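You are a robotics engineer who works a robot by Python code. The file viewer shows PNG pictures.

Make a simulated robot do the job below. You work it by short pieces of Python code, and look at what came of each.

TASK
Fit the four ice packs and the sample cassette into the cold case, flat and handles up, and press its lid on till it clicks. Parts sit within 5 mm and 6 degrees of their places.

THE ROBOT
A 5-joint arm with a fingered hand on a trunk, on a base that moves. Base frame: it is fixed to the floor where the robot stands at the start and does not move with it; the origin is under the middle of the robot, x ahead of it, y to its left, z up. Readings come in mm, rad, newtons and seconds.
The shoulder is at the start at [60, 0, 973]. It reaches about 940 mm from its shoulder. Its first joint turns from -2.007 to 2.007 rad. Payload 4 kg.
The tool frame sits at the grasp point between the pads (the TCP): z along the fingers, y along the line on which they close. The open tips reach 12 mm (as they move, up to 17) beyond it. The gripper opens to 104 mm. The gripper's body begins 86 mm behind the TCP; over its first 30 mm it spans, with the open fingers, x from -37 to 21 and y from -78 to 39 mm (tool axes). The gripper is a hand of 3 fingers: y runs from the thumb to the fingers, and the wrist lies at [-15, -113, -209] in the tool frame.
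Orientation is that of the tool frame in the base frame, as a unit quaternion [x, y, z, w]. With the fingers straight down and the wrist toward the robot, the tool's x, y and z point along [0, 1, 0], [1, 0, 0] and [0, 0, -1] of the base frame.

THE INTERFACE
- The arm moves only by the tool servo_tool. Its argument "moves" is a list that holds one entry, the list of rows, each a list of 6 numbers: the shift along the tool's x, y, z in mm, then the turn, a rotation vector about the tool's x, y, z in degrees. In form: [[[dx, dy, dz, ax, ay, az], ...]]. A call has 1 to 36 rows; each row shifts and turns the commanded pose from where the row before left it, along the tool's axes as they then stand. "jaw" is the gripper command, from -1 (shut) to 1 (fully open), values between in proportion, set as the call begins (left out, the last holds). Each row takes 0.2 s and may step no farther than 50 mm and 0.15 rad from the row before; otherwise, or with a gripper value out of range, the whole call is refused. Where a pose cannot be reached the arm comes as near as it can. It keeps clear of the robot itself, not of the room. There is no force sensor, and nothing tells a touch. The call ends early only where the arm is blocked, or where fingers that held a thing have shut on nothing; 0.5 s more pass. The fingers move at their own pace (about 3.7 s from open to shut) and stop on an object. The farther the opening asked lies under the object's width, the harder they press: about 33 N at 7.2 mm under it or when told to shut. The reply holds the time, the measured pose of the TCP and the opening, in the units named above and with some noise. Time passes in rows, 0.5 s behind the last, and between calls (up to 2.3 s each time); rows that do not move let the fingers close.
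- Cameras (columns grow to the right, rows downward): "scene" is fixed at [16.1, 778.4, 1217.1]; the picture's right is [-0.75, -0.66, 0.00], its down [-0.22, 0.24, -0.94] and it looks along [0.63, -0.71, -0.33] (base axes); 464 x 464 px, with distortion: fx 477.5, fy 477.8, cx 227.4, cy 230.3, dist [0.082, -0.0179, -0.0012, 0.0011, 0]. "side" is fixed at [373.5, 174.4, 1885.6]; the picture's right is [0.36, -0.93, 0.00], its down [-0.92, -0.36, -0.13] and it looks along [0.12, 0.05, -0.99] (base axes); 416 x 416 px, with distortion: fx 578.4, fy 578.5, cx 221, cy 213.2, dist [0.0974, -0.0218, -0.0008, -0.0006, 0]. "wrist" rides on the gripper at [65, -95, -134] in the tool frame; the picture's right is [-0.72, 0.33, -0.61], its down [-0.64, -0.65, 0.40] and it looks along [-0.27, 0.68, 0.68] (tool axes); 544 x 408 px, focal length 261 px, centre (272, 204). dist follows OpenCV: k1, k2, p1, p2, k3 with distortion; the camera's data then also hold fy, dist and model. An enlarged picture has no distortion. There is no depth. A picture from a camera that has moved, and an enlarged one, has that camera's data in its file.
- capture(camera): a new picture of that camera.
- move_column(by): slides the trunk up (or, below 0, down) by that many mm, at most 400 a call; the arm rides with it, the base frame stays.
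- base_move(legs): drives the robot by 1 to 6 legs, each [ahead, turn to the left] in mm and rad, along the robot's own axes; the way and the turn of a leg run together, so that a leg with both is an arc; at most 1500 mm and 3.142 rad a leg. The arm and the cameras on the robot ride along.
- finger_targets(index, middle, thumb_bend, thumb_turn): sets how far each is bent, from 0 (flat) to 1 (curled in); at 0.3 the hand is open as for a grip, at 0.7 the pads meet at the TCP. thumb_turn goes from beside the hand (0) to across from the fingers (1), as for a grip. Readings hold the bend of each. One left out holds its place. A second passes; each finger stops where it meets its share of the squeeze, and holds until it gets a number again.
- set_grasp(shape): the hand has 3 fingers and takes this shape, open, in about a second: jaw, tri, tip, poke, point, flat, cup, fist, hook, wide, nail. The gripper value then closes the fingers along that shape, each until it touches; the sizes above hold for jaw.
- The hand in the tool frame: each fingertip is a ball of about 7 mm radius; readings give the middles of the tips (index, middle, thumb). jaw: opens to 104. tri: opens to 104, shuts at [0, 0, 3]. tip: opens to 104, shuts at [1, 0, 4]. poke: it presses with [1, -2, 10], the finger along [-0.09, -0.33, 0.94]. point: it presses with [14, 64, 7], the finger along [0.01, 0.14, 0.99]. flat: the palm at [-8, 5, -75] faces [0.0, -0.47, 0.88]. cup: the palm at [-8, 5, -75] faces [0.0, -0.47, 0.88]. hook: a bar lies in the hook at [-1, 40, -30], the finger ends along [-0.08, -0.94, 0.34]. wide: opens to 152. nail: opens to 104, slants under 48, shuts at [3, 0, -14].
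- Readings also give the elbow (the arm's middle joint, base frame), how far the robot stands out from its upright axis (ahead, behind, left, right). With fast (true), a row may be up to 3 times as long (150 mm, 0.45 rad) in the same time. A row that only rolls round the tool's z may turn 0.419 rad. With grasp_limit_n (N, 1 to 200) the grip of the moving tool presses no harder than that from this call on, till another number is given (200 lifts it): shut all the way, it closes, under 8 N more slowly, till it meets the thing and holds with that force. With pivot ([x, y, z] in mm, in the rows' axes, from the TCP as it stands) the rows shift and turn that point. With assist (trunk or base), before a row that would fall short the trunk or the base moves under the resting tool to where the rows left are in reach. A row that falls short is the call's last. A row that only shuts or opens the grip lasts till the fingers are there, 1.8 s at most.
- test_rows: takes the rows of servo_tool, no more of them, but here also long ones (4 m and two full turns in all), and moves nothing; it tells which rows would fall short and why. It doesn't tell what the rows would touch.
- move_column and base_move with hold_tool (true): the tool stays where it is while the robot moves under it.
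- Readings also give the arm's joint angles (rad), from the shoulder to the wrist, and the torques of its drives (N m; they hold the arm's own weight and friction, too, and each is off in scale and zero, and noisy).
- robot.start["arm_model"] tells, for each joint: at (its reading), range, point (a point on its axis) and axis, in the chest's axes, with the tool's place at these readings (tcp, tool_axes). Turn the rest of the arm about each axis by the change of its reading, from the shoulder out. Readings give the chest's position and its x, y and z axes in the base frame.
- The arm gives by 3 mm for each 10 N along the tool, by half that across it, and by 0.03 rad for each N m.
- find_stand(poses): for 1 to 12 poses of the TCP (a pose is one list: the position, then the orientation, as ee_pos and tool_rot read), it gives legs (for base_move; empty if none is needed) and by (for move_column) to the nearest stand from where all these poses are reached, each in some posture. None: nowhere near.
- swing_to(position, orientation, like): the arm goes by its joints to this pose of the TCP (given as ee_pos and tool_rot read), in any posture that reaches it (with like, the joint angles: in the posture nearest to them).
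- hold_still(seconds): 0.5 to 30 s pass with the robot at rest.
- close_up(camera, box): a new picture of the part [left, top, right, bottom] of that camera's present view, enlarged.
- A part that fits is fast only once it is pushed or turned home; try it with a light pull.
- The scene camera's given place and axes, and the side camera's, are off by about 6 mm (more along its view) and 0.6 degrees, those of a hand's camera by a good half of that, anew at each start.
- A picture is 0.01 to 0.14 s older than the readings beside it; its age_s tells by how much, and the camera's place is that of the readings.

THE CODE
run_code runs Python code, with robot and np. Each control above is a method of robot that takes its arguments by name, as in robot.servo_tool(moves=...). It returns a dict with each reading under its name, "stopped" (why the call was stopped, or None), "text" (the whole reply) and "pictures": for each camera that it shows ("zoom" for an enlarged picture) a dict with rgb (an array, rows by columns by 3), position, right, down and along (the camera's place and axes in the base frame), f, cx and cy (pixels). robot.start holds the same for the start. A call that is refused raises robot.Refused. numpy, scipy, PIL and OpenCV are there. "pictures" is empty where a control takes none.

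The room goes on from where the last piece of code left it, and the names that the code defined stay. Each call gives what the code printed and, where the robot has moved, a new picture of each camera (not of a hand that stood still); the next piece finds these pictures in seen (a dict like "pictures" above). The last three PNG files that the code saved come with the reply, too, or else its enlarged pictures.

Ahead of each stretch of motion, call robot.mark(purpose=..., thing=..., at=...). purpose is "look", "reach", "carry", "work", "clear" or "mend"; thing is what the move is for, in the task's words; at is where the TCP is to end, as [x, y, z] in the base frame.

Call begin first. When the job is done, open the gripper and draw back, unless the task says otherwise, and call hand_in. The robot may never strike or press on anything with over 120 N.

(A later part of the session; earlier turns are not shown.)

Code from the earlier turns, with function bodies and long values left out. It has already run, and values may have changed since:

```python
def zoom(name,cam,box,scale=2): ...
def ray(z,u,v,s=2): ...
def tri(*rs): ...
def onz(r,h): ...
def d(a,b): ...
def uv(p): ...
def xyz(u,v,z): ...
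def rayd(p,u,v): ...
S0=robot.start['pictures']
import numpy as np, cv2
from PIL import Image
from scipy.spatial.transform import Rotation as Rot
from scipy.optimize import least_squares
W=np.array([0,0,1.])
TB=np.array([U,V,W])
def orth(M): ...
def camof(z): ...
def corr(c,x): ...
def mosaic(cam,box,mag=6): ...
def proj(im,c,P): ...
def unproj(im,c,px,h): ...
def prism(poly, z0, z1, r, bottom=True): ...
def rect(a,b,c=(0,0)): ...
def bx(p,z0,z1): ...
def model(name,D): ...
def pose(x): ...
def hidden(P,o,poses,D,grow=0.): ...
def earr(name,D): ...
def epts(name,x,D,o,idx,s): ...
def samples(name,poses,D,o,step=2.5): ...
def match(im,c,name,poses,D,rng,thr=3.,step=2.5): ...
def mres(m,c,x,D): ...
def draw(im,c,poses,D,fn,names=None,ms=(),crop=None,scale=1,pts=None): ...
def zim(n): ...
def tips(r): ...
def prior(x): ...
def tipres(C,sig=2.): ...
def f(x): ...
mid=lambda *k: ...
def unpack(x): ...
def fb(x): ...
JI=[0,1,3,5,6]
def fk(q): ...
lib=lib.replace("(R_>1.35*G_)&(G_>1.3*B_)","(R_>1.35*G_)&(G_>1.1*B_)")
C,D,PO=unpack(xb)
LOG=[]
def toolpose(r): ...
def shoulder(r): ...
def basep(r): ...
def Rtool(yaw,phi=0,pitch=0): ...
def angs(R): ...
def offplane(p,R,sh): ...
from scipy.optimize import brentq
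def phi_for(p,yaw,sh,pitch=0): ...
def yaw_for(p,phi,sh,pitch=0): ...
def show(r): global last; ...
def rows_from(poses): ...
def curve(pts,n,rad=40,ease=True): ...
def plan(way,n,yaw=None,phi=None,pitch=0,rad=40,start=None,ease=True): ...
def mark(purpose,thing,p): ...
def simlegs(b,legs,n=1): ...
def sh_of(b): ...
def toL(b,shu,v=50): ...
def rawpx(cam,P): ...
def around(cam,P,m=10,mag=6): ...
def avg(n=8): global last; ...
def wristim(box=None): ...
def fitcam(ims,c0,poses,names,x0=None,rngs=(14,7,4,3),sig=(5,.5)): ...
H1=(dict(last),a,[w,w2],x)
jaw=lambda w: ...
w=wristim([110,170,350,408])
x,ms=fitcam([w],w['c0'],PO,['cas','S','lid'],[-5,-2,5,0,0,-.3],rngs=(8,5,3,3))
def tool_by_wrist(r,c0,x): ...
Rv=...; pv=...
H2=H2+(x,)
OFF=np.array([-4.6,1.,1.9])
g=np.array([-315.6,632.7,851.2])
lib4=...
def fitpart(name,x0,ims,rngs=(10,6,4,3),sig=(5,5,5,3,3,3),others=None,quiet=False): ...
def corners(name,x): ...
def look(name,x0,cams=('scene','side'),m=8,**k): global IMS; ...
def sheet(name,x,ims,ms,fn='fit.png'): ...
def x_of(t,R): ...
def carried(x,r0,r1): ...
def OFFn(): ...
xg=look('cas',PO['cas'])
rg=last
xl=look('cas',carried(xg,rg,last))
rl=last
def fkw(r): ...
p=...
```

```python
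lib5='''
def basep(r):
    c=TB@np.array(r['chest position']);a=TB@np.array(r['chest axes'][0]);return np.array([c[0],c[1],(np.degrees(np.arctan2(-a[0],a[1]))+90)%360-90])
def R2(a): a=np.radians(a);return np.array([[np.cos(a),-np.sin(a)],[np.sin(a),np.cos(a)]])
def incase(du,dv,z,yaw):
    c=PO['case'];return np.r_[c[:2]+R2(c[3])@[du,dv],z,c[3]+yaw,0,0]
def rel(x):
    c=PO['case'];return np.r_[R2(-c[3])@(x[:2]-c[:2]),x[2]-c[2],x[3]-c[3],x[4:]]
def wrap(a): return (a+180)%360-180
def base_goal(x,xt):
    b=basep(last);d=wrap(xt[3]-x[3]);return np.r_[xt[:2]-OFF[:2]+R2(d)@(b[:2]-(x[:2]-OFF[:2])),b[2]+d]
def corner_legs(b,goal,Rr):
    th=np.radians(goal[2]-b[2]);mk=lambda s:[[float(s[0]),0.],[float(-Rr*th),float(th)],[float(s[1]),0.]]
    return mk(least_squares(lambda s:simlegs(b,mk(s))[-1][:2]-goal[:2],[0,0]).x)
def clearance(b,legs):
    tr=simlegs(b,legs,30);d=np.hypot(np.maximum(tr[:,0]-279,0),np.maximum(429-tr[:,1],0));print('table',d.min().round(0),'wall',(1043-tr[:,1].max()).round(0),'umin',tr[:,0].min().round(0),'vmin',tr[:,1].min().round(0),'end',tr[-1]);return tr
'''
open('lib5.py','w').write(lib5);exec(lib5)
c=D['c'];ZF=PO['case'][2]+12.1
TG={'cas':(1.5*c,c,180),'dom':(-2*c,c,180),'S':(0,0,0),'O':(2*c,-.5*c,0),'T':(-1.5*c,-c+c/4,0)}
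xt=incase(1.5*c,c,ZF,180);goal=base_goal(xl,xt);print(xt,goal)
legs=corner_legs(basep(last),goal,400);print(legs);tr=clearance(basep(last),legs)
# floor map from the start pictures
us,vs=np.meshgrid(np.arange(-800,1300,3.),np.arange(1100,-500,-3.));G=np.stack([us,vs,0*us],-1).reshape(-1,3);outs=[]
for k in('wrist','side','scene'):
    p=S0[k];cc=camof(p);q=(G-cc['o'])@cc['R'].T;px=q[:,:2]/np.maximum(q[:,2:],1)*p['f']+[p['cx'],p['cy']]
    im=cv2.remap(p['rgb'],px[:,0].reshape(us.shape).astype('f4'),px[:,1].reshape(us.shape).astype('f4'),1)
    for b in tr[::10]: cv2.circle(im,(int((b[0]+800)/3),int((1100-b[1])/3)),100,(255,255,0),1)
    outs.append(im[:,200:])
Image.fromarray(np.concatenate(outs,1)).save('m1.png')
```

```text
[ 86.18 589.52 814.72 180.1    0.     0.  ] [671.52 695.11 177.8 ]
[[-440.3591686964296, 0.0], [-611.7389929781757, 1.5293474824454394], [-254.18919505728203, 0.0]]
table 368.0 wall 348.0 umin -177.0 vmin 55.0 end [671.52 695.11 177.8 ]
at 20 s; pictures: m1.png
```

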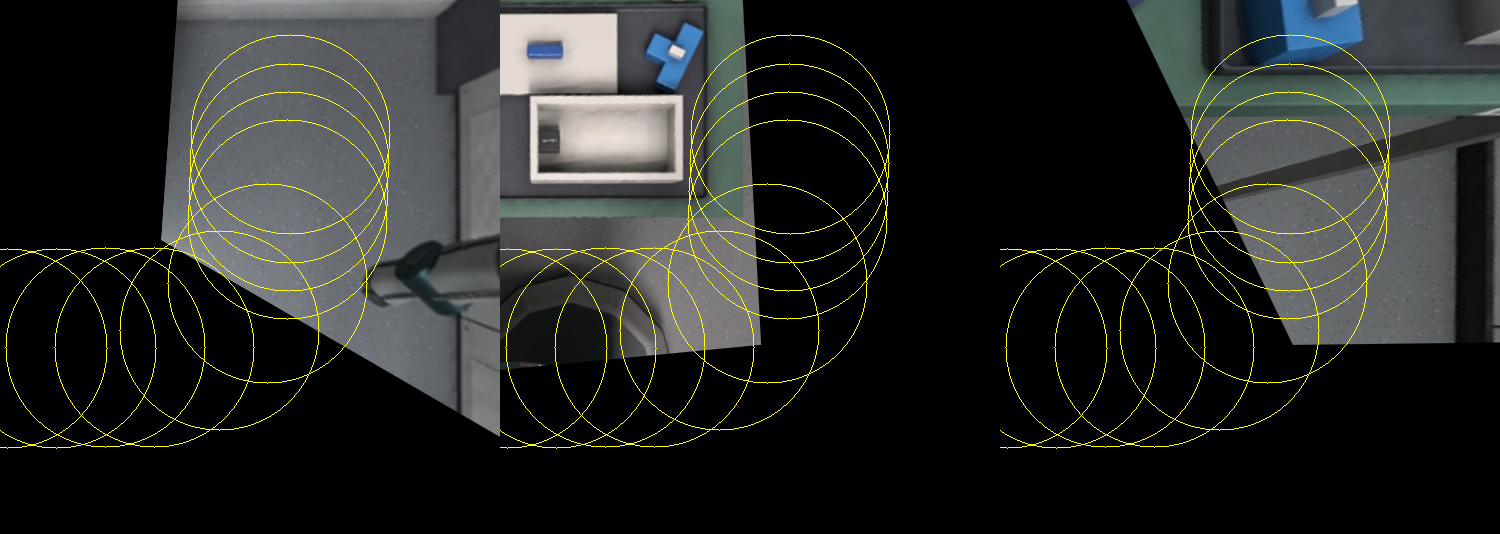

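```python
mark('carry','sample cassette',[91,585,861])
r=show(robot.base_move(legs=legs[:2]))
print(simlegs(basep(rl),legs[:2])[-1])
xp=carried(xl,rl,last);print('pred',xp)
x2=look('cas',xp,m=12,rngs=(25,14,8,4,3));r2=last
```

```text
t 26.5 stop None | tcp [ 92.47 350.16 957.1 ] yaw,phi,pitch [92.27 -0.23  0.04] open 8.6 | base [676.35 444.51 176.4 ] sh [672.59 384.63 972.8 ]
  q [1.475, 0.284, 0.0, 1.738, 0.0, 0.473, -0.005] tau [0.41, -15.46, -0.05, -11.65, 0.22, -0.66, 0.13] tips [[5.1, 11.5, 3.4], [-11.0, 10.2, 4.3], [0.2, -10.9, 2.1]] bend [0.68, 0.67, 0.66, 1.0]
[661.76 441.11 177.8 ]
pred [ 88.57 353.78 909.99 179.2    0.04  -1.18]
fit cas [ 92.06 351.61 910.14 180.64  -0.07  -1.34] sd [0.06 0.05 0.11 0.05 0.13 0.12] med 0.34 [155, 107]
at 26 s; pictures: scene, wrist, side, fit.png
```

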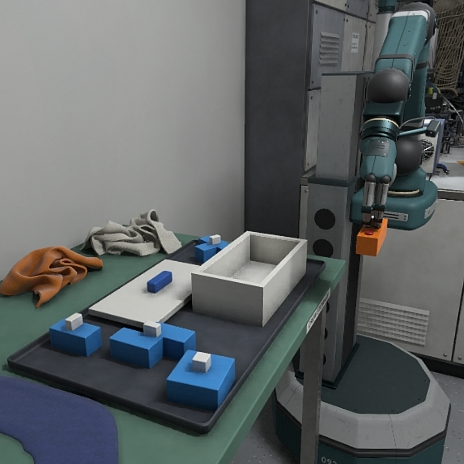

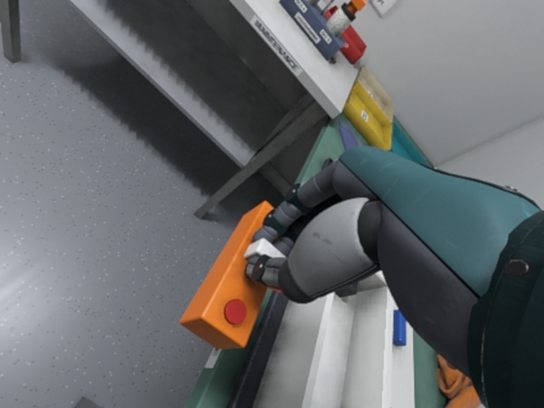

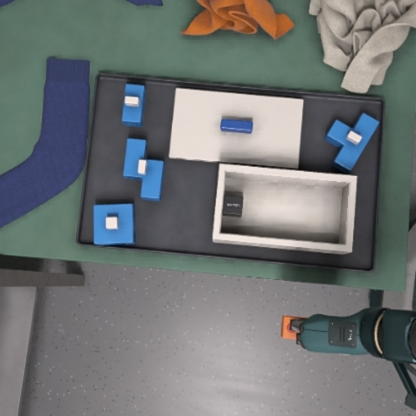

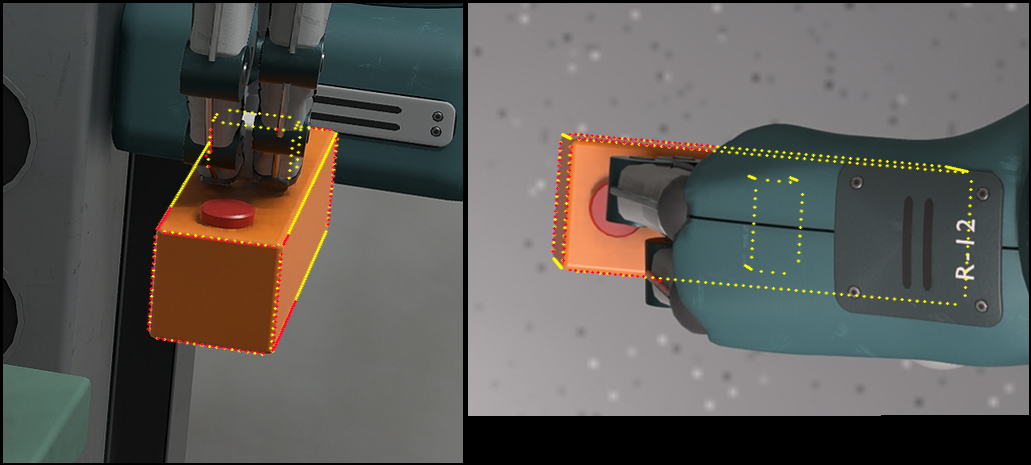

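```python
def one_leg(x,xt):
    # one arc that brings the held part to xt's yaw and line; the rest is radial for the arm
    b=basep(last);loc=R2(-b[2])@(x[:2]-OFF[:2]-b[:2]);th=np.radians(wrap(xt[3]-x[3]))
    def part(s): e=simlegs(b,[[s,th]])[-1];return e,e[:2]+R2(e[2])@loc+OFF[:2]
    def f(s):
        e,p=part(s);d=p-OFF[:2]-sh_of(e);d/=np.linalg.norm(d);q=xt[:2]-p;return d[0]*q[1]-d[1]*q[0]
    s=brentq(f,-700,700);print('leg',s,np.degrees(th),'part at',part(s)[1],'want',xt[:2]);return [[float(s),float(th)]]
legs=one_leg(x2,xt-[0,1,0,0,0,0]);clearance(basep(last),legs)
r=show(robot.base_move(legs=legs))
xp=carried(x2,r2,last);print('pred',xp)
x3=look('cas',xp,m=14,rngs=(14,8,4,3));r3=last;print('rel',rel(x3),TG['cas'])
```

```text
leg -233.0467380995429 -0.5353348900534911 part at [106.91 589.55] want [ 86.18 588.52]
table 397.0 wall 366.0 umin 676.0 vmin 445.0 end [692.06 677.03 175.87]
t 28.4 stop None | tcp [106.47 582.2  956.9 ] yaw,phi,pitch [91.82 -0.23  0.04] open 8.6 | base [689.75 671.11 176.01] sh [685.57 611.26 971.62]
  q [1.475, 0.284, 0.0, 1.738, 0.0, 0.473, -0.005] tau [0.63, -15.28, 0.27, -11.77, 0.21, -0.64, 0.09] tips [[5.1, 11.5, 3.4], [-11.0, 10.2, 4.3], [0.2, -10.9, 2.1]] bend [0.68, 0.67, 0.66, 1.0]
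pred [ 106.06  583.62  909.94 -179.81   -0.08   -1.34]
fit cas [ 105.69  584.22  909.81 -179.74   -2.95   -1.18] sd [0.1  0.04 0.06 0.06 0.14 0.08] med 0.2 [273, 162]
rel [  73.81   30.86  107.19 -179.85   -2.95   -1.18] (np.float64(54.3047866382035), np.float64(36.20319109213567), 180)
at 28 s; pictures: scene, wrist, side, fit.png
```

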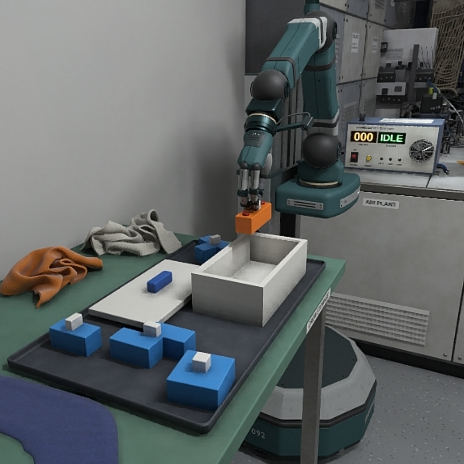

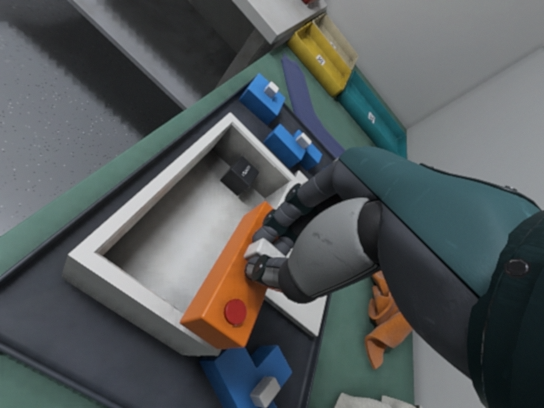

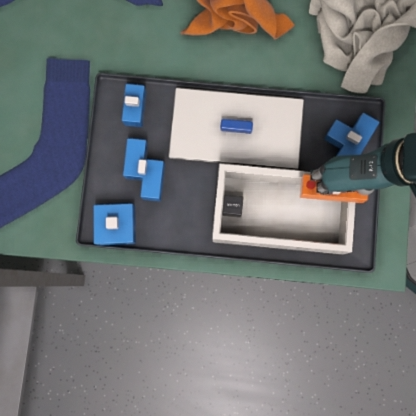

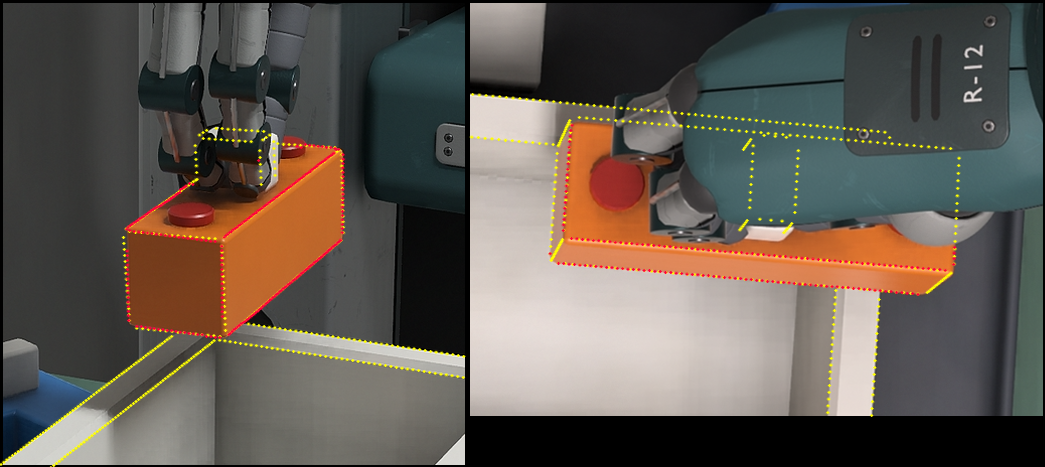

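```python
lib=lib.replace("(R_>1.35*G_)&(G_>1.1*B_)","(R_>1.2*G_)&(R_>1.4*B_)&(G_>1.05*B_)").replace("(B_>1.5*R_+5)&(B_>1.15*G_)","(B_>1.35*R_+5)&(B_>1.12*G_)")
open('lib.py','w').write(lib);exec(lib)
lib6='''
WX=np.array([0,0,0,0,0,0.])
def wrist_all(P,n=2):
    w0=wristim();q=proj(w0,w0['c0'],P);lo=np.maximum(q.min(0)-10,0);hi=np.minimum(q.max(0)+10,[544,408])
    ww=max((hi[0]-lo[0]),(hi[1]-lo[1])*4/3)/n*(1.06 if n>1 else 1);hh=ww*.75
    xs=np.linspace(lo[0],max(hi[0]-ww,lo[0]),int(np.ceil((hi[0]-lo[0])/ww-1e-6)));ys=np.linspace(lo[1],max(hi[1]-hh,lo[1]),int(np.ceil((hi[1]-lo[1])/hh-1e-6)))
    zs=[wristim([int(x),int(y),int(min(x+ww,544)),int(min(y+hh,408))]) for y in ys for x in xs];F=max(z['f'] for z in zs)
    x0=min(-z['cx']/z['f'] for z in zs);x1=max((544-z['cx'])/z['f'] for z in zs);y0=min(-z['cy']/z['f'] for z in zs);y1=max((408-z['cy'])/z['f'] for z in zs)
    w,h=int((x1-x0)*F),int((y1-y0)*F);cx,cy=-x0*F,-y0*F;acc=np.zeros((h,w,3),np.float32);ws=np.zeros((h,w),np.float32)
    E=lambda n:np.clip((np.minimum(np.arange(n),np.arange(n)[::-1])-2)/20,0,1);wt=np.outer(E(408),E(544)).astype(np.float32)
    for z in zs:
        s=F/z['f'];M=np.array([[s,0,cx+s*(.5-z['cx'])-.5],[0,s,cy+s*(.5-z['cy'])-.5]])
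        a=cv2.warpAffine(z['rgb'].astype(np.float32),M,(w,h),flags=cv2.INTER_CUBIC);k=cv2.warpAffine(wt,M,(w,h));acc+=a*k[...,None];ws+=k
    c0=dict(o=np.mean([z['c0']['o'] for z in zs+[w0]],0),R=orth(np.mean([z['c0']['R'] for z in zs+[w0]],0)))
    return dict(rgb=np.clip(acc/np.maximum(ws,1e-6)[...,None],0,255).astype(np.uint8),f=F,cx=cx,cy=cy,cam='wrist',c0=c0)
'''
open('lib6.py','w').write(lib6);exec(lib6)
PO['cas']=x3
w=wrist_all(np.r_[corners('case',PO['case']),corners('cas',x3),corners('T',PO['T'])]);print(w['rgb'].shape,w['f'])
xw,ms=fitcam([w],w['c0'],PO,['case','T','O','S'],np.r_[OFF-4.7*w['c0']['R'][2],0,0,0],rngs=(20,12,6,4,3))
cw=corr(w['c0'],xw)
for ims in([(w,cw)],IMS,IMS+[(w,cw)]): x,m2=fitpart('cas',x3,ims)
sheet('cas',x,IMS,m2);PO['cas']=x;draw(w,cw,PO,D,'m1.png',ms=ms+m2,names=['case','cas'])
```

```text
(770, 669, 3) 656.7
cam fit [ 4.29 -2.6   3.94  0.36 -0.1  -0.48] med 0.12835277698183034 649
fit cas [ 105.18  584.99  907.97 -179.54   -2.61   -0.61] sd [0.11 0.08 0.27 0.08 0.21 0.17] med 0.39 [268]
fit cas [ 105.73  584.22  909.8  -179.74   -2.98   -1.16] sd [0.06 0.04 0.06 0.06 0.14 0.08] med 0.19 [275, 181]
fit cas [ 105.78  584.34  909.68 -179.73   -2.82   -1.07] sd [0.04 0.04 0.05 0.05 0.11 0.07] med 0.34 [279, 181, 264]
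at 28 s; pictures: fit.png, m1.png
```

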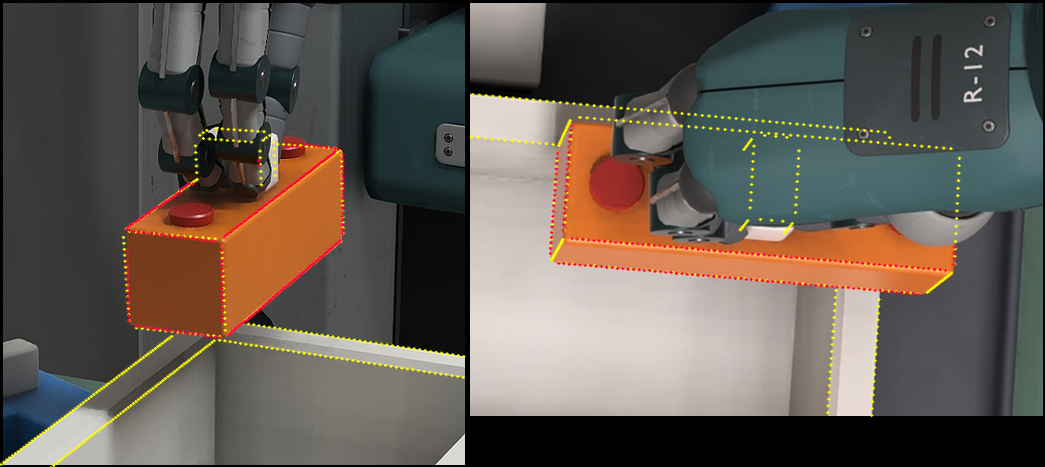

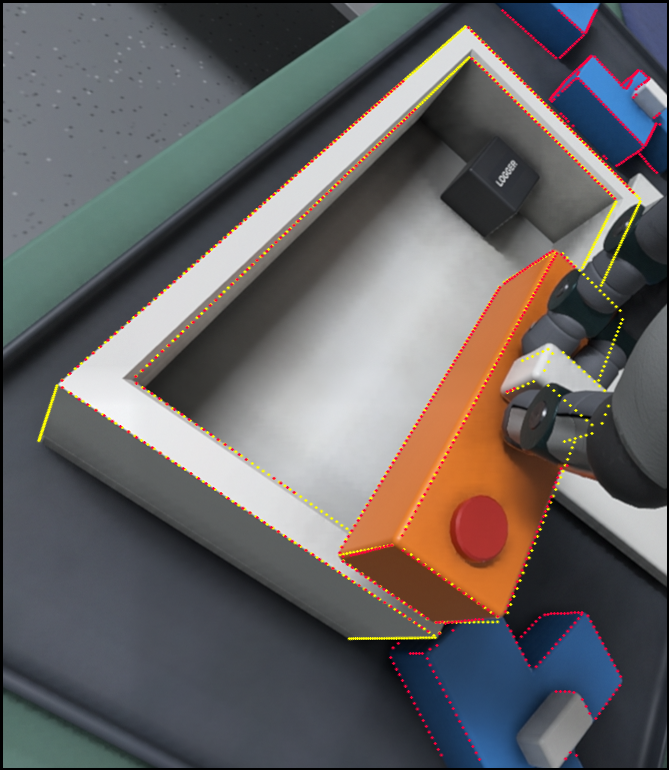

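```python
lib7='''
def solve_tool(x,xt,ref=0.,wy=1.,wt=.3,r=None,keep_phi=False):
    # tool pose on the arm's reachable set that brings the held part (now x) to xt; ref: height on the part of the point that is to match
    r=r or last;p0,R0=toolpose(r);sh=shoulder(r);a0=angs(R0);R0=Rtool(yaw_for(p0,a0[1],sh,a0[2]),a0[1],a0[2])
    def mk(y): return y[:3],Rtool(yaw_for(y[:3],y[3],sh,y[4]),y[3],y[4])
    def f(y):
        e=carried(x,(p0,R0),mk(y));t,R=pose(e);tt,Rt=pose(xt)
        return np.r_[10*(t+ref*R[:,2]-tt-ref*Rt[:,2]),wy*wrap(e[3]-xt[3]),wt*(e[4:]-xt[4:]),(100 if keep_phi else 0)*(y[3]-a0[1])]
    y=least_squares(f,np.r_[p0+xt[:3]-x[:3],a0[1:]]).x
    print('solve: tool',y,'part rel',rel(carried(x,(p0,R0),mk(y))));return y
def look3(name,x0,refs=('case',),rngs=(10,6,4,3),m=12,fixed=('scene','side'),sig=(5,5,5,3,3,3),wr=(20,12,6,4,3)):
    global IMS,xw
    PO[name]=x0
    IMS=[(around(c,corners(name,x0),m),C[c]) for c in fixed]
    w=wrist_all(np.concatenate([corners(n,PO[n]) for n in list(refs)+[name]]))
    xw,ms=fitcam([w],w['c0'],PO,refs,xw,rngs=wr);cw=corr(w['c0'],xw);IMS.append((w,cw))
    x,m2=fitpart(name,x0,IMS,rngs=rngs,sig=sig);PO[name]=x;sheet(name,x,IMS,ms+m2)
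    t,R=pose(x);print('rel',rel(x),'top',rel(np.r_[t+D['h']*R[:,2],x[3:]])[:2]);return x
'''
open('lib7.py','w').write(lib7);exec(lib7)
x3=PO['cas'];print('pip',unproj(IMS[1][0],C['side'],(150,93),984),'part',x3)
y=solve_tool(x3,incase(52,33.5,ZF+8,180),ref=43,wt=.2)
p=y[:3]
mark('carry','sample cassette',p+[3,3,-8])
r=show(robot.servo_tool(moves=[plan([p+[0,0,78],p],10,phi=y[3],pitch=y[4],rad=10)]))
x4=look3('cas',carried(x3,r3,last));r4=last
```

```text
pip [ 57.69 601.35 984.  ] part [ 105.78  584.34  909.68 -179.73   -2.82   -1.07]
solve: tool [ 85.47 582.57 870.05  -0.22  -0.92] part rel [  52.08   31.36   20.15 -179.92   -2.86   -0.12]
plan end [ 85.47 582.57 870.05] [91.6  -0.22 -0.92] start mismatch -0.12
t 30.8 stop None | tcp [ 85.25 582.53 870.3 ] yaw,phi,pitch [91.46 -0.01 -0.81] open 9.0 | base [689.76 670.8  176.01] sh [685.58 610.94 971.6 ]
  q [1.478, 0.445, 0.0, 1.775, 0.0, 0.26, -0.003] tau [0.5, -17.8, -0.14, -10.83, 0.22, -0.65, 0.11] tips [[4.2, 11.4, 1.9], [-10.4, 10.0, 3.8], [0.2, -10.9, 2.1]] bend [0.68, 0.68, 0.66, 1.0]
cam fit [ 2.41 -3.89  4.72  0.17 -0.22 -0.38] med 0.06823334922046181 221
fit cas [ 83.99 586.   821.8  178.05  -2.72  -0.54] sd [0.09 0.04 0.08 0.05 0.13 0.09] med 0.36 [265, 170, 183]
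rel [ 52.11  32.69  19.18 177.95  -2.72  -0.54] top [51.79 34.28]
at 31 s; pictures: scene, wrist, side, fit.png
```

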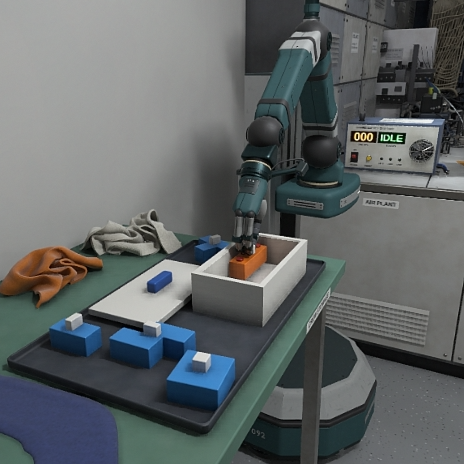

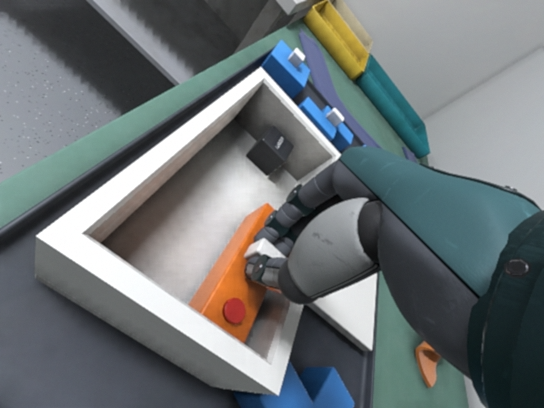

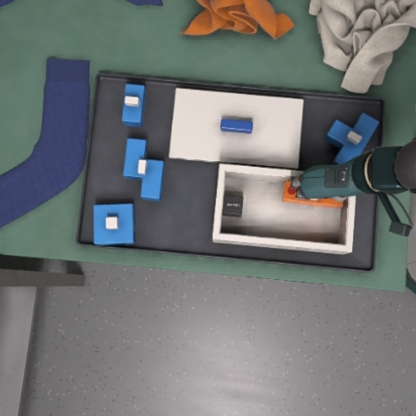

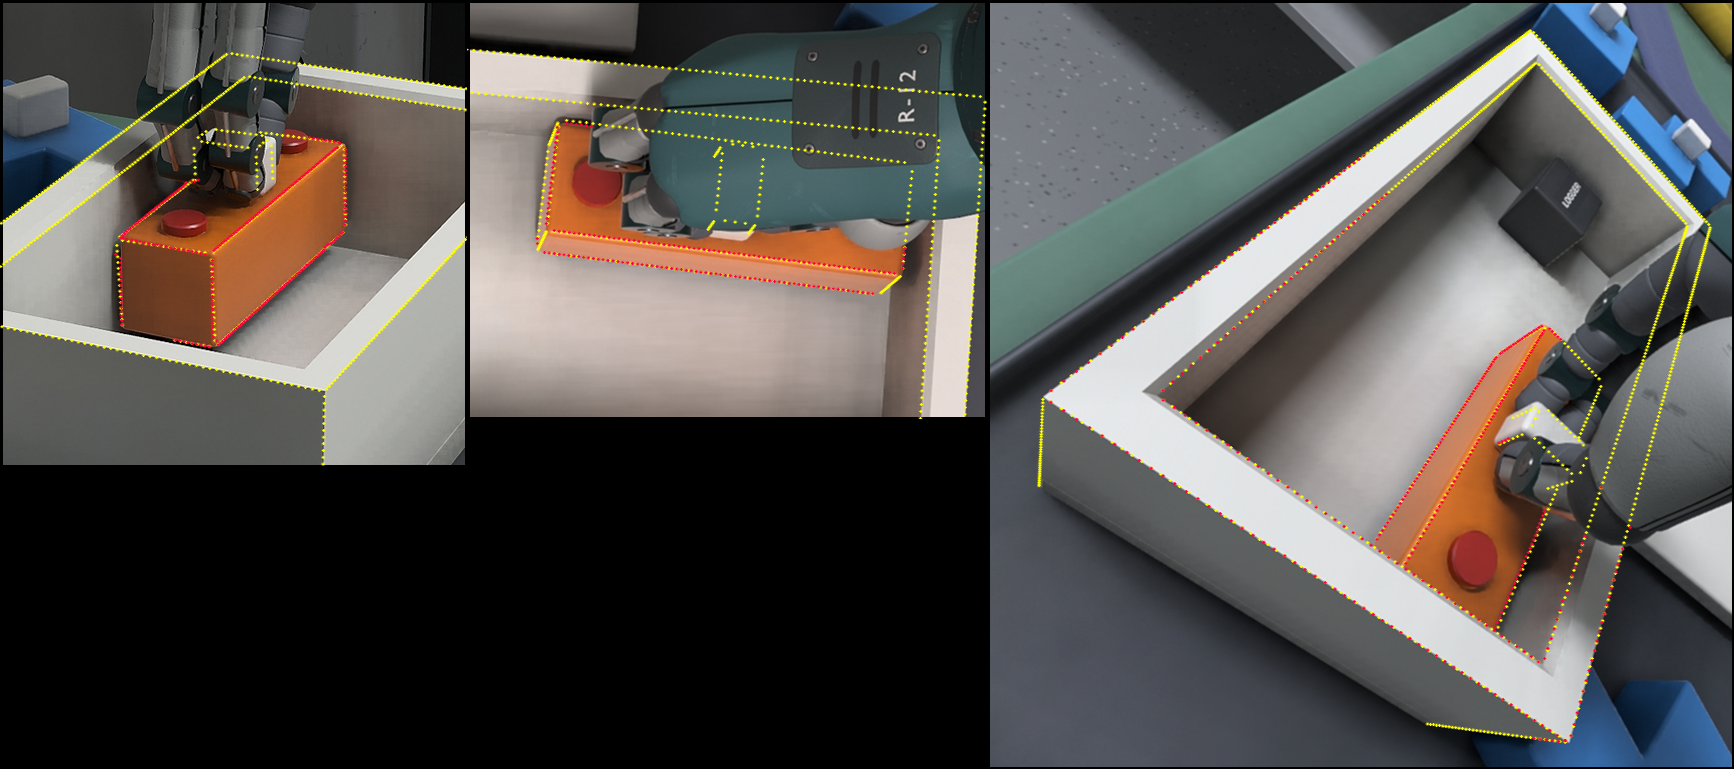

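```python
y=solve_tool(x4,incase(55.0,36.9,ZF-.6,180),ref=40,wt=.3)
p=y[:3]
mark('carry','sample cassette',p)
r=show(robot.servo_tool(moves=[plan([p],4,phi=y[3],pitch=y[4])]))
x5=look3('cas',carried(x4,r4,last));r5=last
```

```text
solve: tool [ 88.79 584.44 862.56  -1.69  -1.33] part rel [  55.02   36.16   11.51 -179.93   -1.06   -0.03]
plan end [ 88.79 584.44 862.56] [93.43 -1.69 -1.33] start mismatch -0.18
t 32.1 stop None | tcp [ 87.32 583.6  863.6 ] yaw,phi,pitch [93.71 -1.78 -1.55] open 8.4 | base [689.64 670.73 176.01] sh [685.46 610.87 971.6 ]
  q [1.478, 0.443, 0.0, 1.805, 0.0, 0.218, -0.052] tau [0.38, -15.88, 0.12, -8.82, 0.2, -0.25, 0.04] tips [[8.3, 9.6, 2.2], [-10.1, 9.9, 4.3], [0.2, -10.9, 2.1]] bend [0.68, 0.67, 0.66, 1.0]
cam fit [ 3.84 -3.29  3.99  0.3  -0.15 -0.47] med 0.06343232868024982 209
fit cas [  86.94  587.6   814.69 -176.38   -1.9    -0.37] sd [0.15 0.05 0.1  0.07 0.13 0.14] med 0.32 [227, 166, 152]
rel [  55.07   34.28   12.07 -176.49   -1.9    -0.37] top [54.86 35.39]
at 32 s; pictures: scene, wrist, side, fit.png
```

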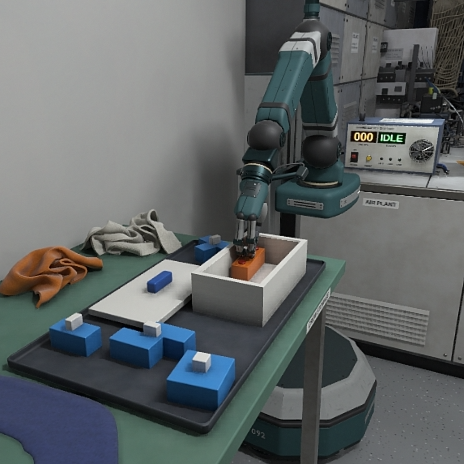

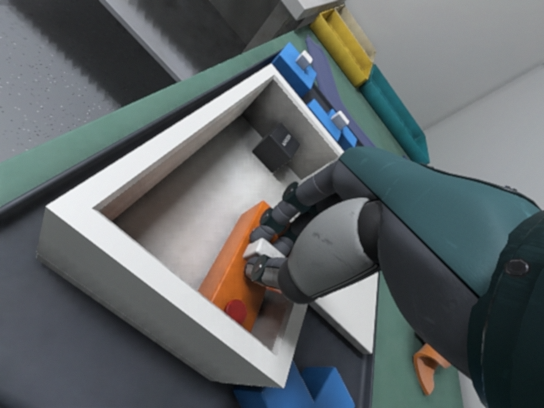

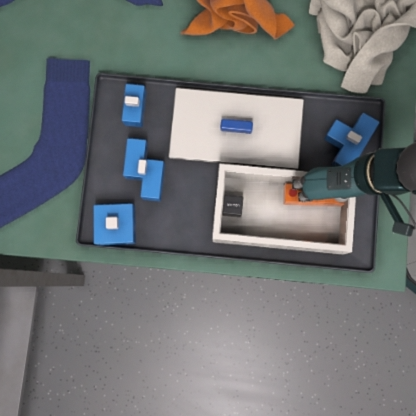

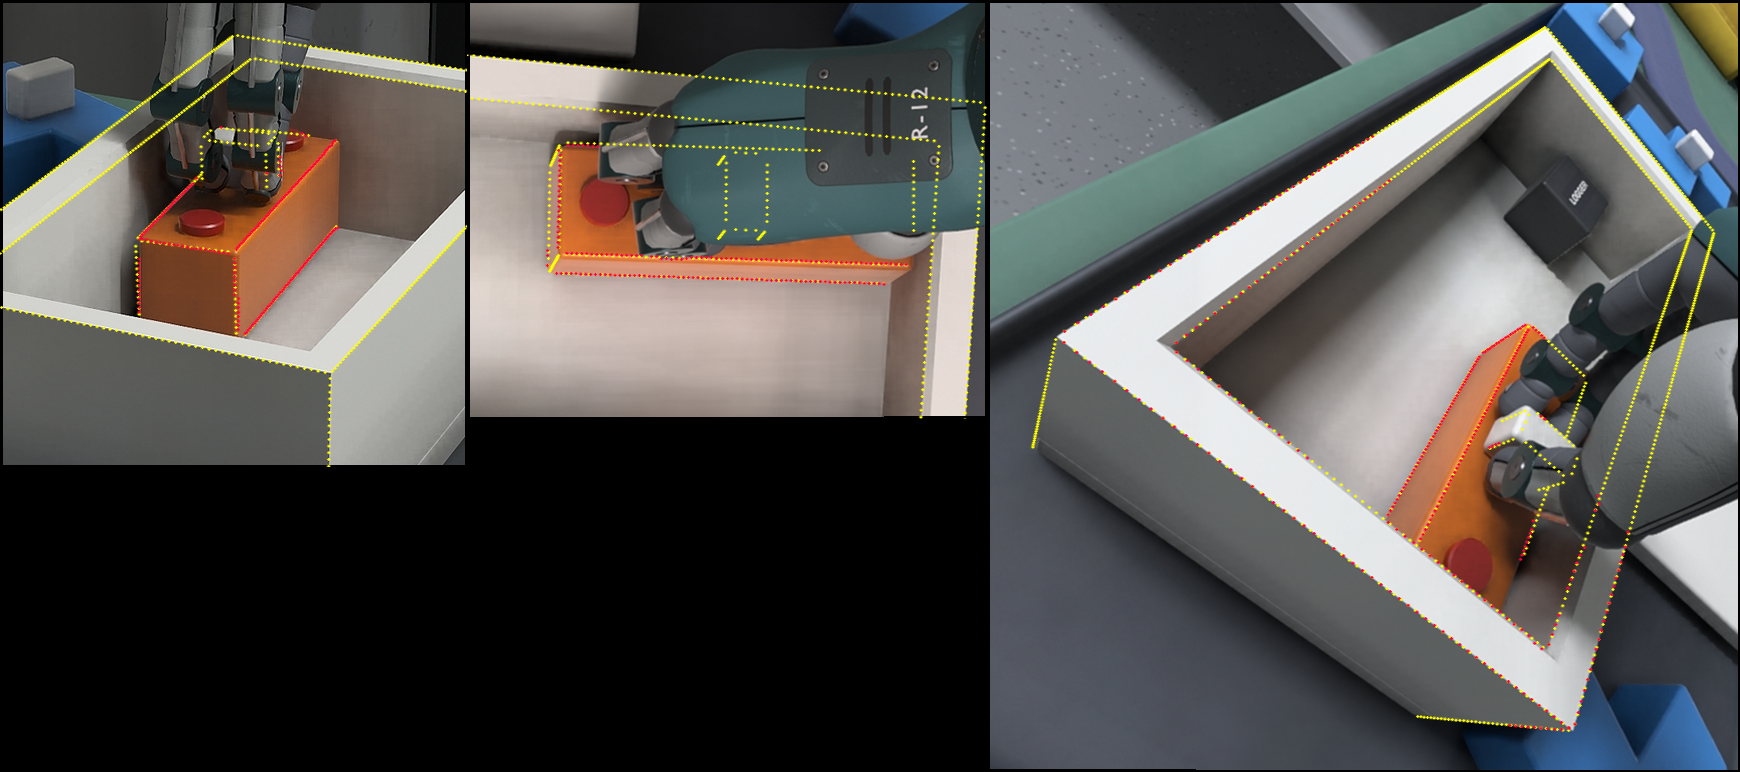

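```python
p,R=toolpose(last);a=angs(R)
mark('carry','sample cassette',p+[-.6,2.2,0])
r=show(robot.servo_tool(moves=[plan([p+[-.8,0,2.2],p+[-.8,2.0,2.2]],4,phi=a[1]-1.7,pitch=a[2]-.2,rad=.5,ease=False)]))
x0=carried(x5,r5,last);x0[3]=181.5
x6=look3('cas',x0,rngs=(14,8,4,3));r6=last
```

```text
plan end [ 86.52 585.6  865.8 ] [95.74 -3.48 -1.75] start mismatch -0.09
t 33.3 stop None | tcp [ 86.16 584.25 865.2 ] yaw,phi,pitch [95.83 -3.58 -1.65] open 8.2 | base [689.61 670.63 176.01] sh [685.44 610.78 971.59]
  q [1.478, 0.442, 0.0, 1.801, 0.0, 0.222, -0.098] tau [1.42, -17.65, 0.02, -10.39, 0.19, -0.61, 0.0] tips [[8.3, 9.6, 2.2], [-11.6, 8.9, 3.7], [0.9, -11.9, 2.1]] bend [0.68, 0.68, 0.66, 1.0]
cam fit [ 2.23 -4.34  3.53  0.32 -0.07 -0.37] med 0.06422093572571806 213
fit cas [ 85.93 589.49 816.97 181.65  -1.05   0.72] sd [0.08 0.04 0.08 0.06 0.13 0.11] med 0.3 [261, 167, 132]
rel [ 54.06  36.17  14.35 181.54  -1.05   0.72] top [54.49 36.79]
at 33 s; pictures: scene, wrist, side, fit.png
```

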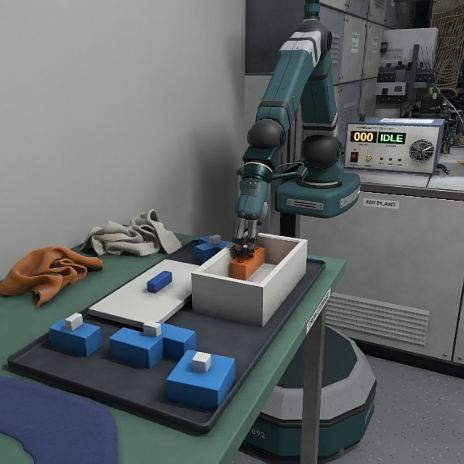

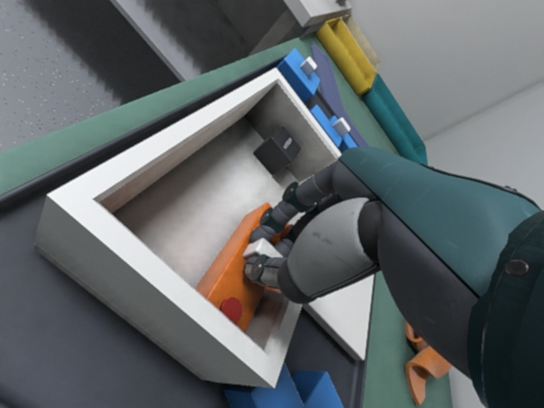

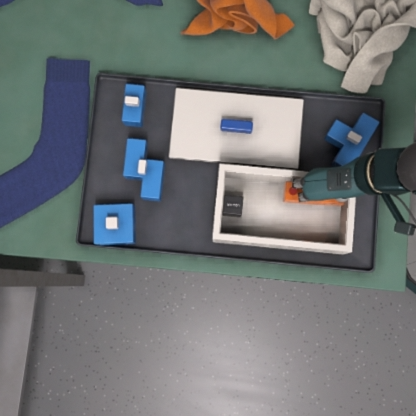

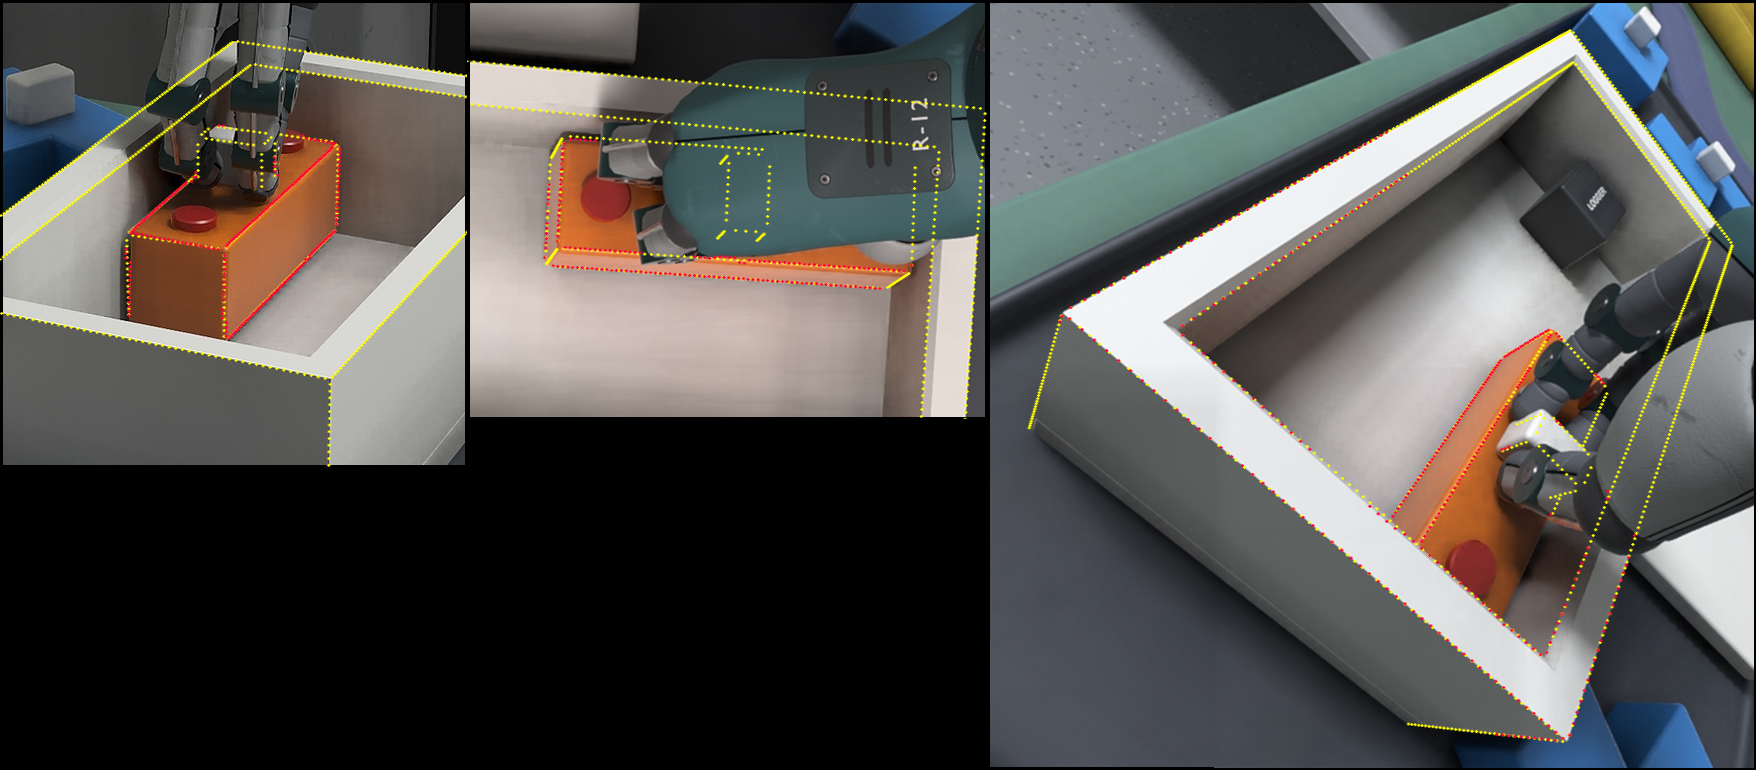

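```python
p,R=toolpose(last);a=angs(R)
mark('carry','sample cassette',p+[1,1.9,-2.2])
r=show(robot.servo_tool(moves=[plan([p+[1,1.9,0],p+[1,1.9,-2.2]],3,phi=a[1],pitch=a[2]+.4,rad=.5,ease=False)]))
mark('clear','sample cassette',p+[1,1.9,70])
r=show(robot.servo_tool(moves=[[[0]*6]],jaw=jaw(42)))
x7=look3('cas',incase(55,37,ZF,180.3),rngs=(14,8,4,3))
```

```text
plan end [ 87.16 586.15 863.  ] [95.87 -3.58 -1.25] start mismatch 0.18
t 34.2 stop None | tcp [ 88.87 587.95 863.2 ] yaw,phi,pitch [95.7  -3.72 -1.16] open 8.1 | base [689.61 670.63 176.01] sh [685.43 610.78 971.59]
  q [1.48, 0.443, 0.0, 1.801, 0.0, 0.229, -0.098] tau [1.25, -16.93, 0.04, -10.02, 0.24, -0.43, -0.02] tips [[8.2, 11.4, 3.2], [-11.6, 8.9, 3.7], [0.9, -11.9, 2.1]] bend [0.68, 0.69, 0.66, 1.0]
t 35.5 stop None | tcp [ 88.39 588.08 863.5 ] yaw,phi,pitch [95.81 -3.72 -1.15] open 42.5 | base [689.76 670.8  176.01] sh [685.58 610.94 971.6 ]
  q [1.48, 0.445, 0.0, 1.798, 0.0, 0.23, -0.101] tau [0.68, -15.87, 0.03, -9.5, 0.25, -0.22, 0.08] tips [[6.5, 28.3, 4.6], [-10.6, 27.9, 4.4], [-0.3, -27.7, 2.7]] bend [0.54, 0.54, 0.53, 1.0]
cam fit [ 3.51 -4.15  4.76  0.35 -0.14 -0.43] med 0.06962795833239796 202
fit cas [ 87.4  590.84 814.56 180.12  -2.49  -0.06] sd [0.15 0.04 0.09 0.07 0.13 0.13] med 0.09 [170, 142, 152]
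rel [ 55.53  37.52  11.94 180.01  -2.49  -0.06] top [55.5  38.98]
at 35 s; pictures: scene, wrist, side, fit.png
```

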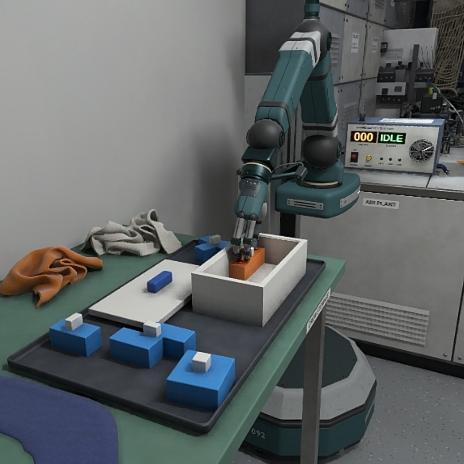

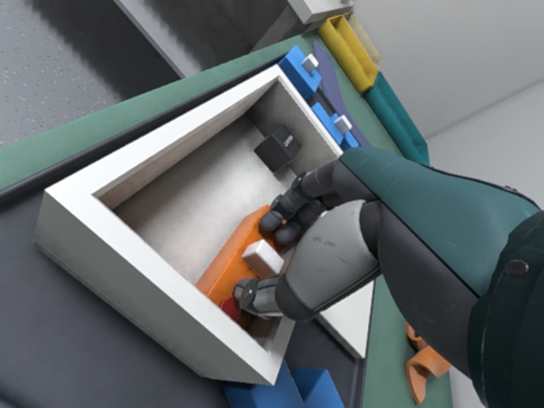

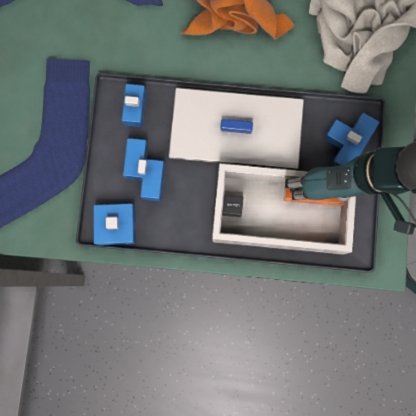

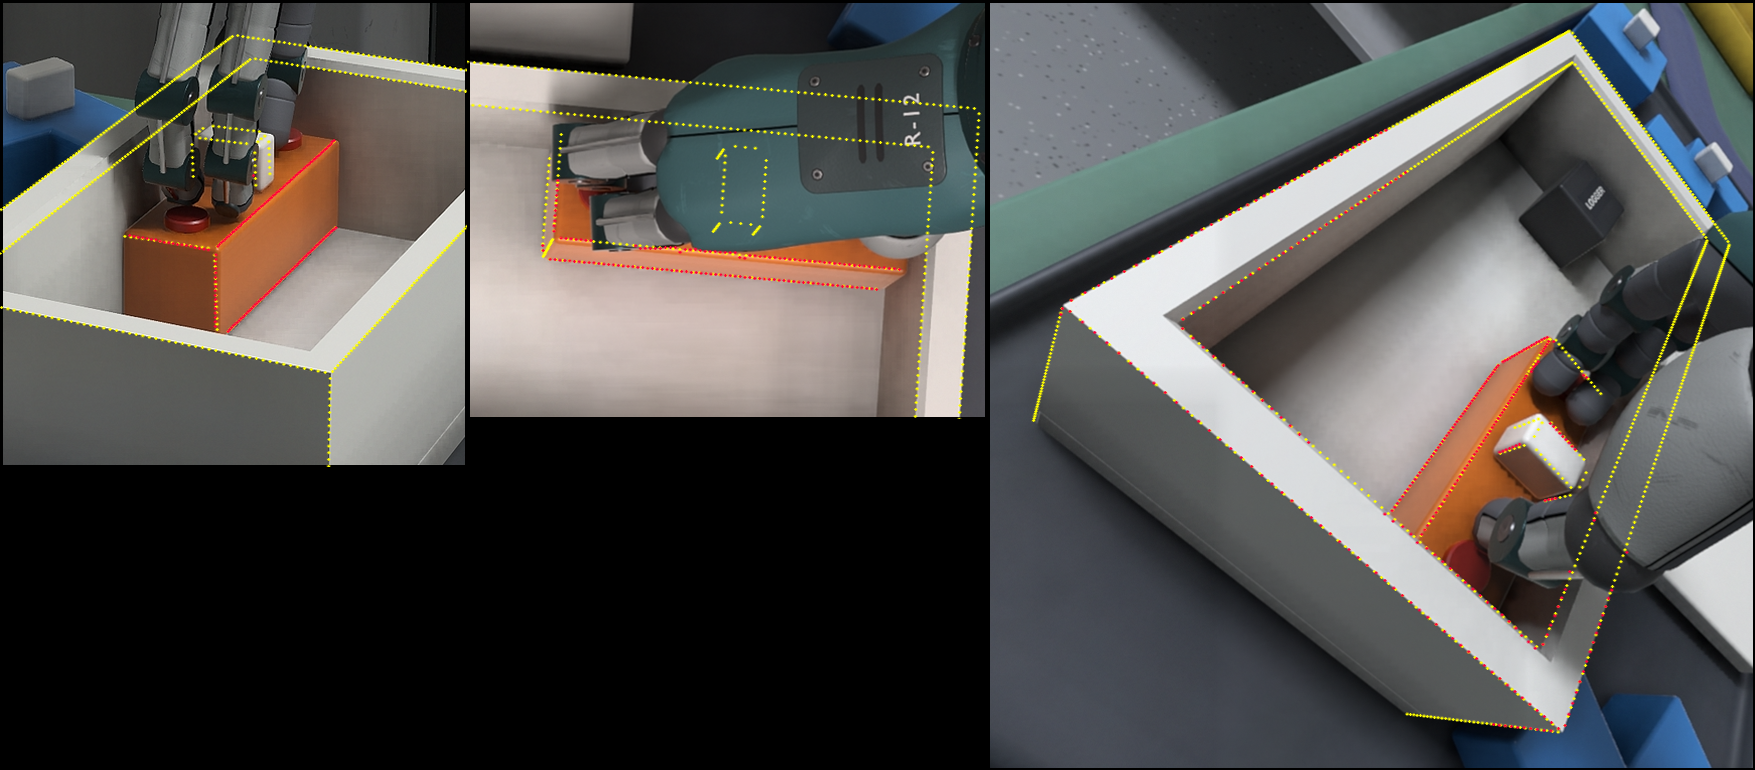

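```python
p,R=toolpose(last)
mark('clear','sample cassette',p+[10,10,62])
r=show(robot.servo_tool(moves=[plan([p+[0,-.5,45],p+[10,10,62]],5,phi=0,pitch=0,rad=10)]))
OFF=np.array([-0.5,-1.,1.5])
def stand_leg(pt,yaw,turn,hx=-3.):
    # arc after which the arm's plane suits a straight-down grip of a handle at pt with this yaw
    b=basep(last);R=Rtool(yaw);w=(pt-OFF+(-hx-15.1)*R[:,0])[:2];th=np.radians(turn)
    s=brentq(lambda s:(sh_of(simlegs(b,[[s,th]])[-1])-w)@R[:2,0],-900,900);return [[float(s),float(th)]]
legs=stand_leg(PO['T'][:3],64.26,-9,-1.5);print(legs);clearance(basep(last),legs)
mark('reach','T-shaped ice pack',PO['T'][:3]+[0,0,48])
r=show(robot.set_grasp(shape='tri'))
r=show(robot.base_move(legs=legs))
```

```text
plan end [ 98.39 598.08 925.5 ] [89.78  0.   -0.  ] start mismatch 0.09
t 36.8 stop None | tcp [ 99.69 597.45 924.4 ] yaw,phi,pitch [89.73  0.2  -0.26] open 42.5 | base [689.76 670.8  176.01] sh [685.58 610.94 971.6 ]
  q [1.504, 0.335, 0.0, 1.766, 0.0, 0.389, 0.003] tau [0.83, -15.46, 0.01, -11.13, 0.25, -0.53, 0.05] tips [[6.5, 28.3, 4.6], [-10.6, 27.9, 4.4], [-0.1, -28.8, 3.5]] bend [0.54, 0.54, 0.54, 1.0]
[[143.6035762045218, -0.15707963267948966]]
table 390.0 wall 372.0 umin 669.0 vmin 529.0 end [668.57 528.92 167.01]
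t 37.7 stop None | tcp [ 99.53 597.6  924.2 ] yaw,phi,pitch [89.73  0.21 -0.14] open 98.5 | base [689.76 670.8  176.01] sh [685.58 610.94 971.6 ]
  q [1.504, 0.337, 0.0, 1.766, 0.0, 0.389, 0.002] tau [0.3, -15.58, -0.05, -10.81, 0.2, -0.59, 0.12] tips [[9.3, 58.0, 2.7], [-7.9, 56.8, 4.0], [-0.1, -59.1, 1.7]] bend [0.31, 0.31, 0.33, 0.98]
t 39.5 stop None | tcp [ 74.12 551.49 924.3 ] yaw,phi,pitch [80.52  0.11 -0.12] open 98.1 | base [668.44 530.99 166.89] sh [654.83 472.55 972.81]
  q [1.504, 0.335, 0.0, 1.768, 0.0, 0.389, 0.002] tau [0.38, -15.47, 0.04, -11.02, 0.25, -0.59, 0.12] tips [[7.7, 57.2, 3.3], [-9.1, 59.0, 3.5], [-0.1, -59.1, 1.7]] bend [0.31, 0.3, 0.33, 0.98]
at 39 s; pictures: scene, wrist, side
```

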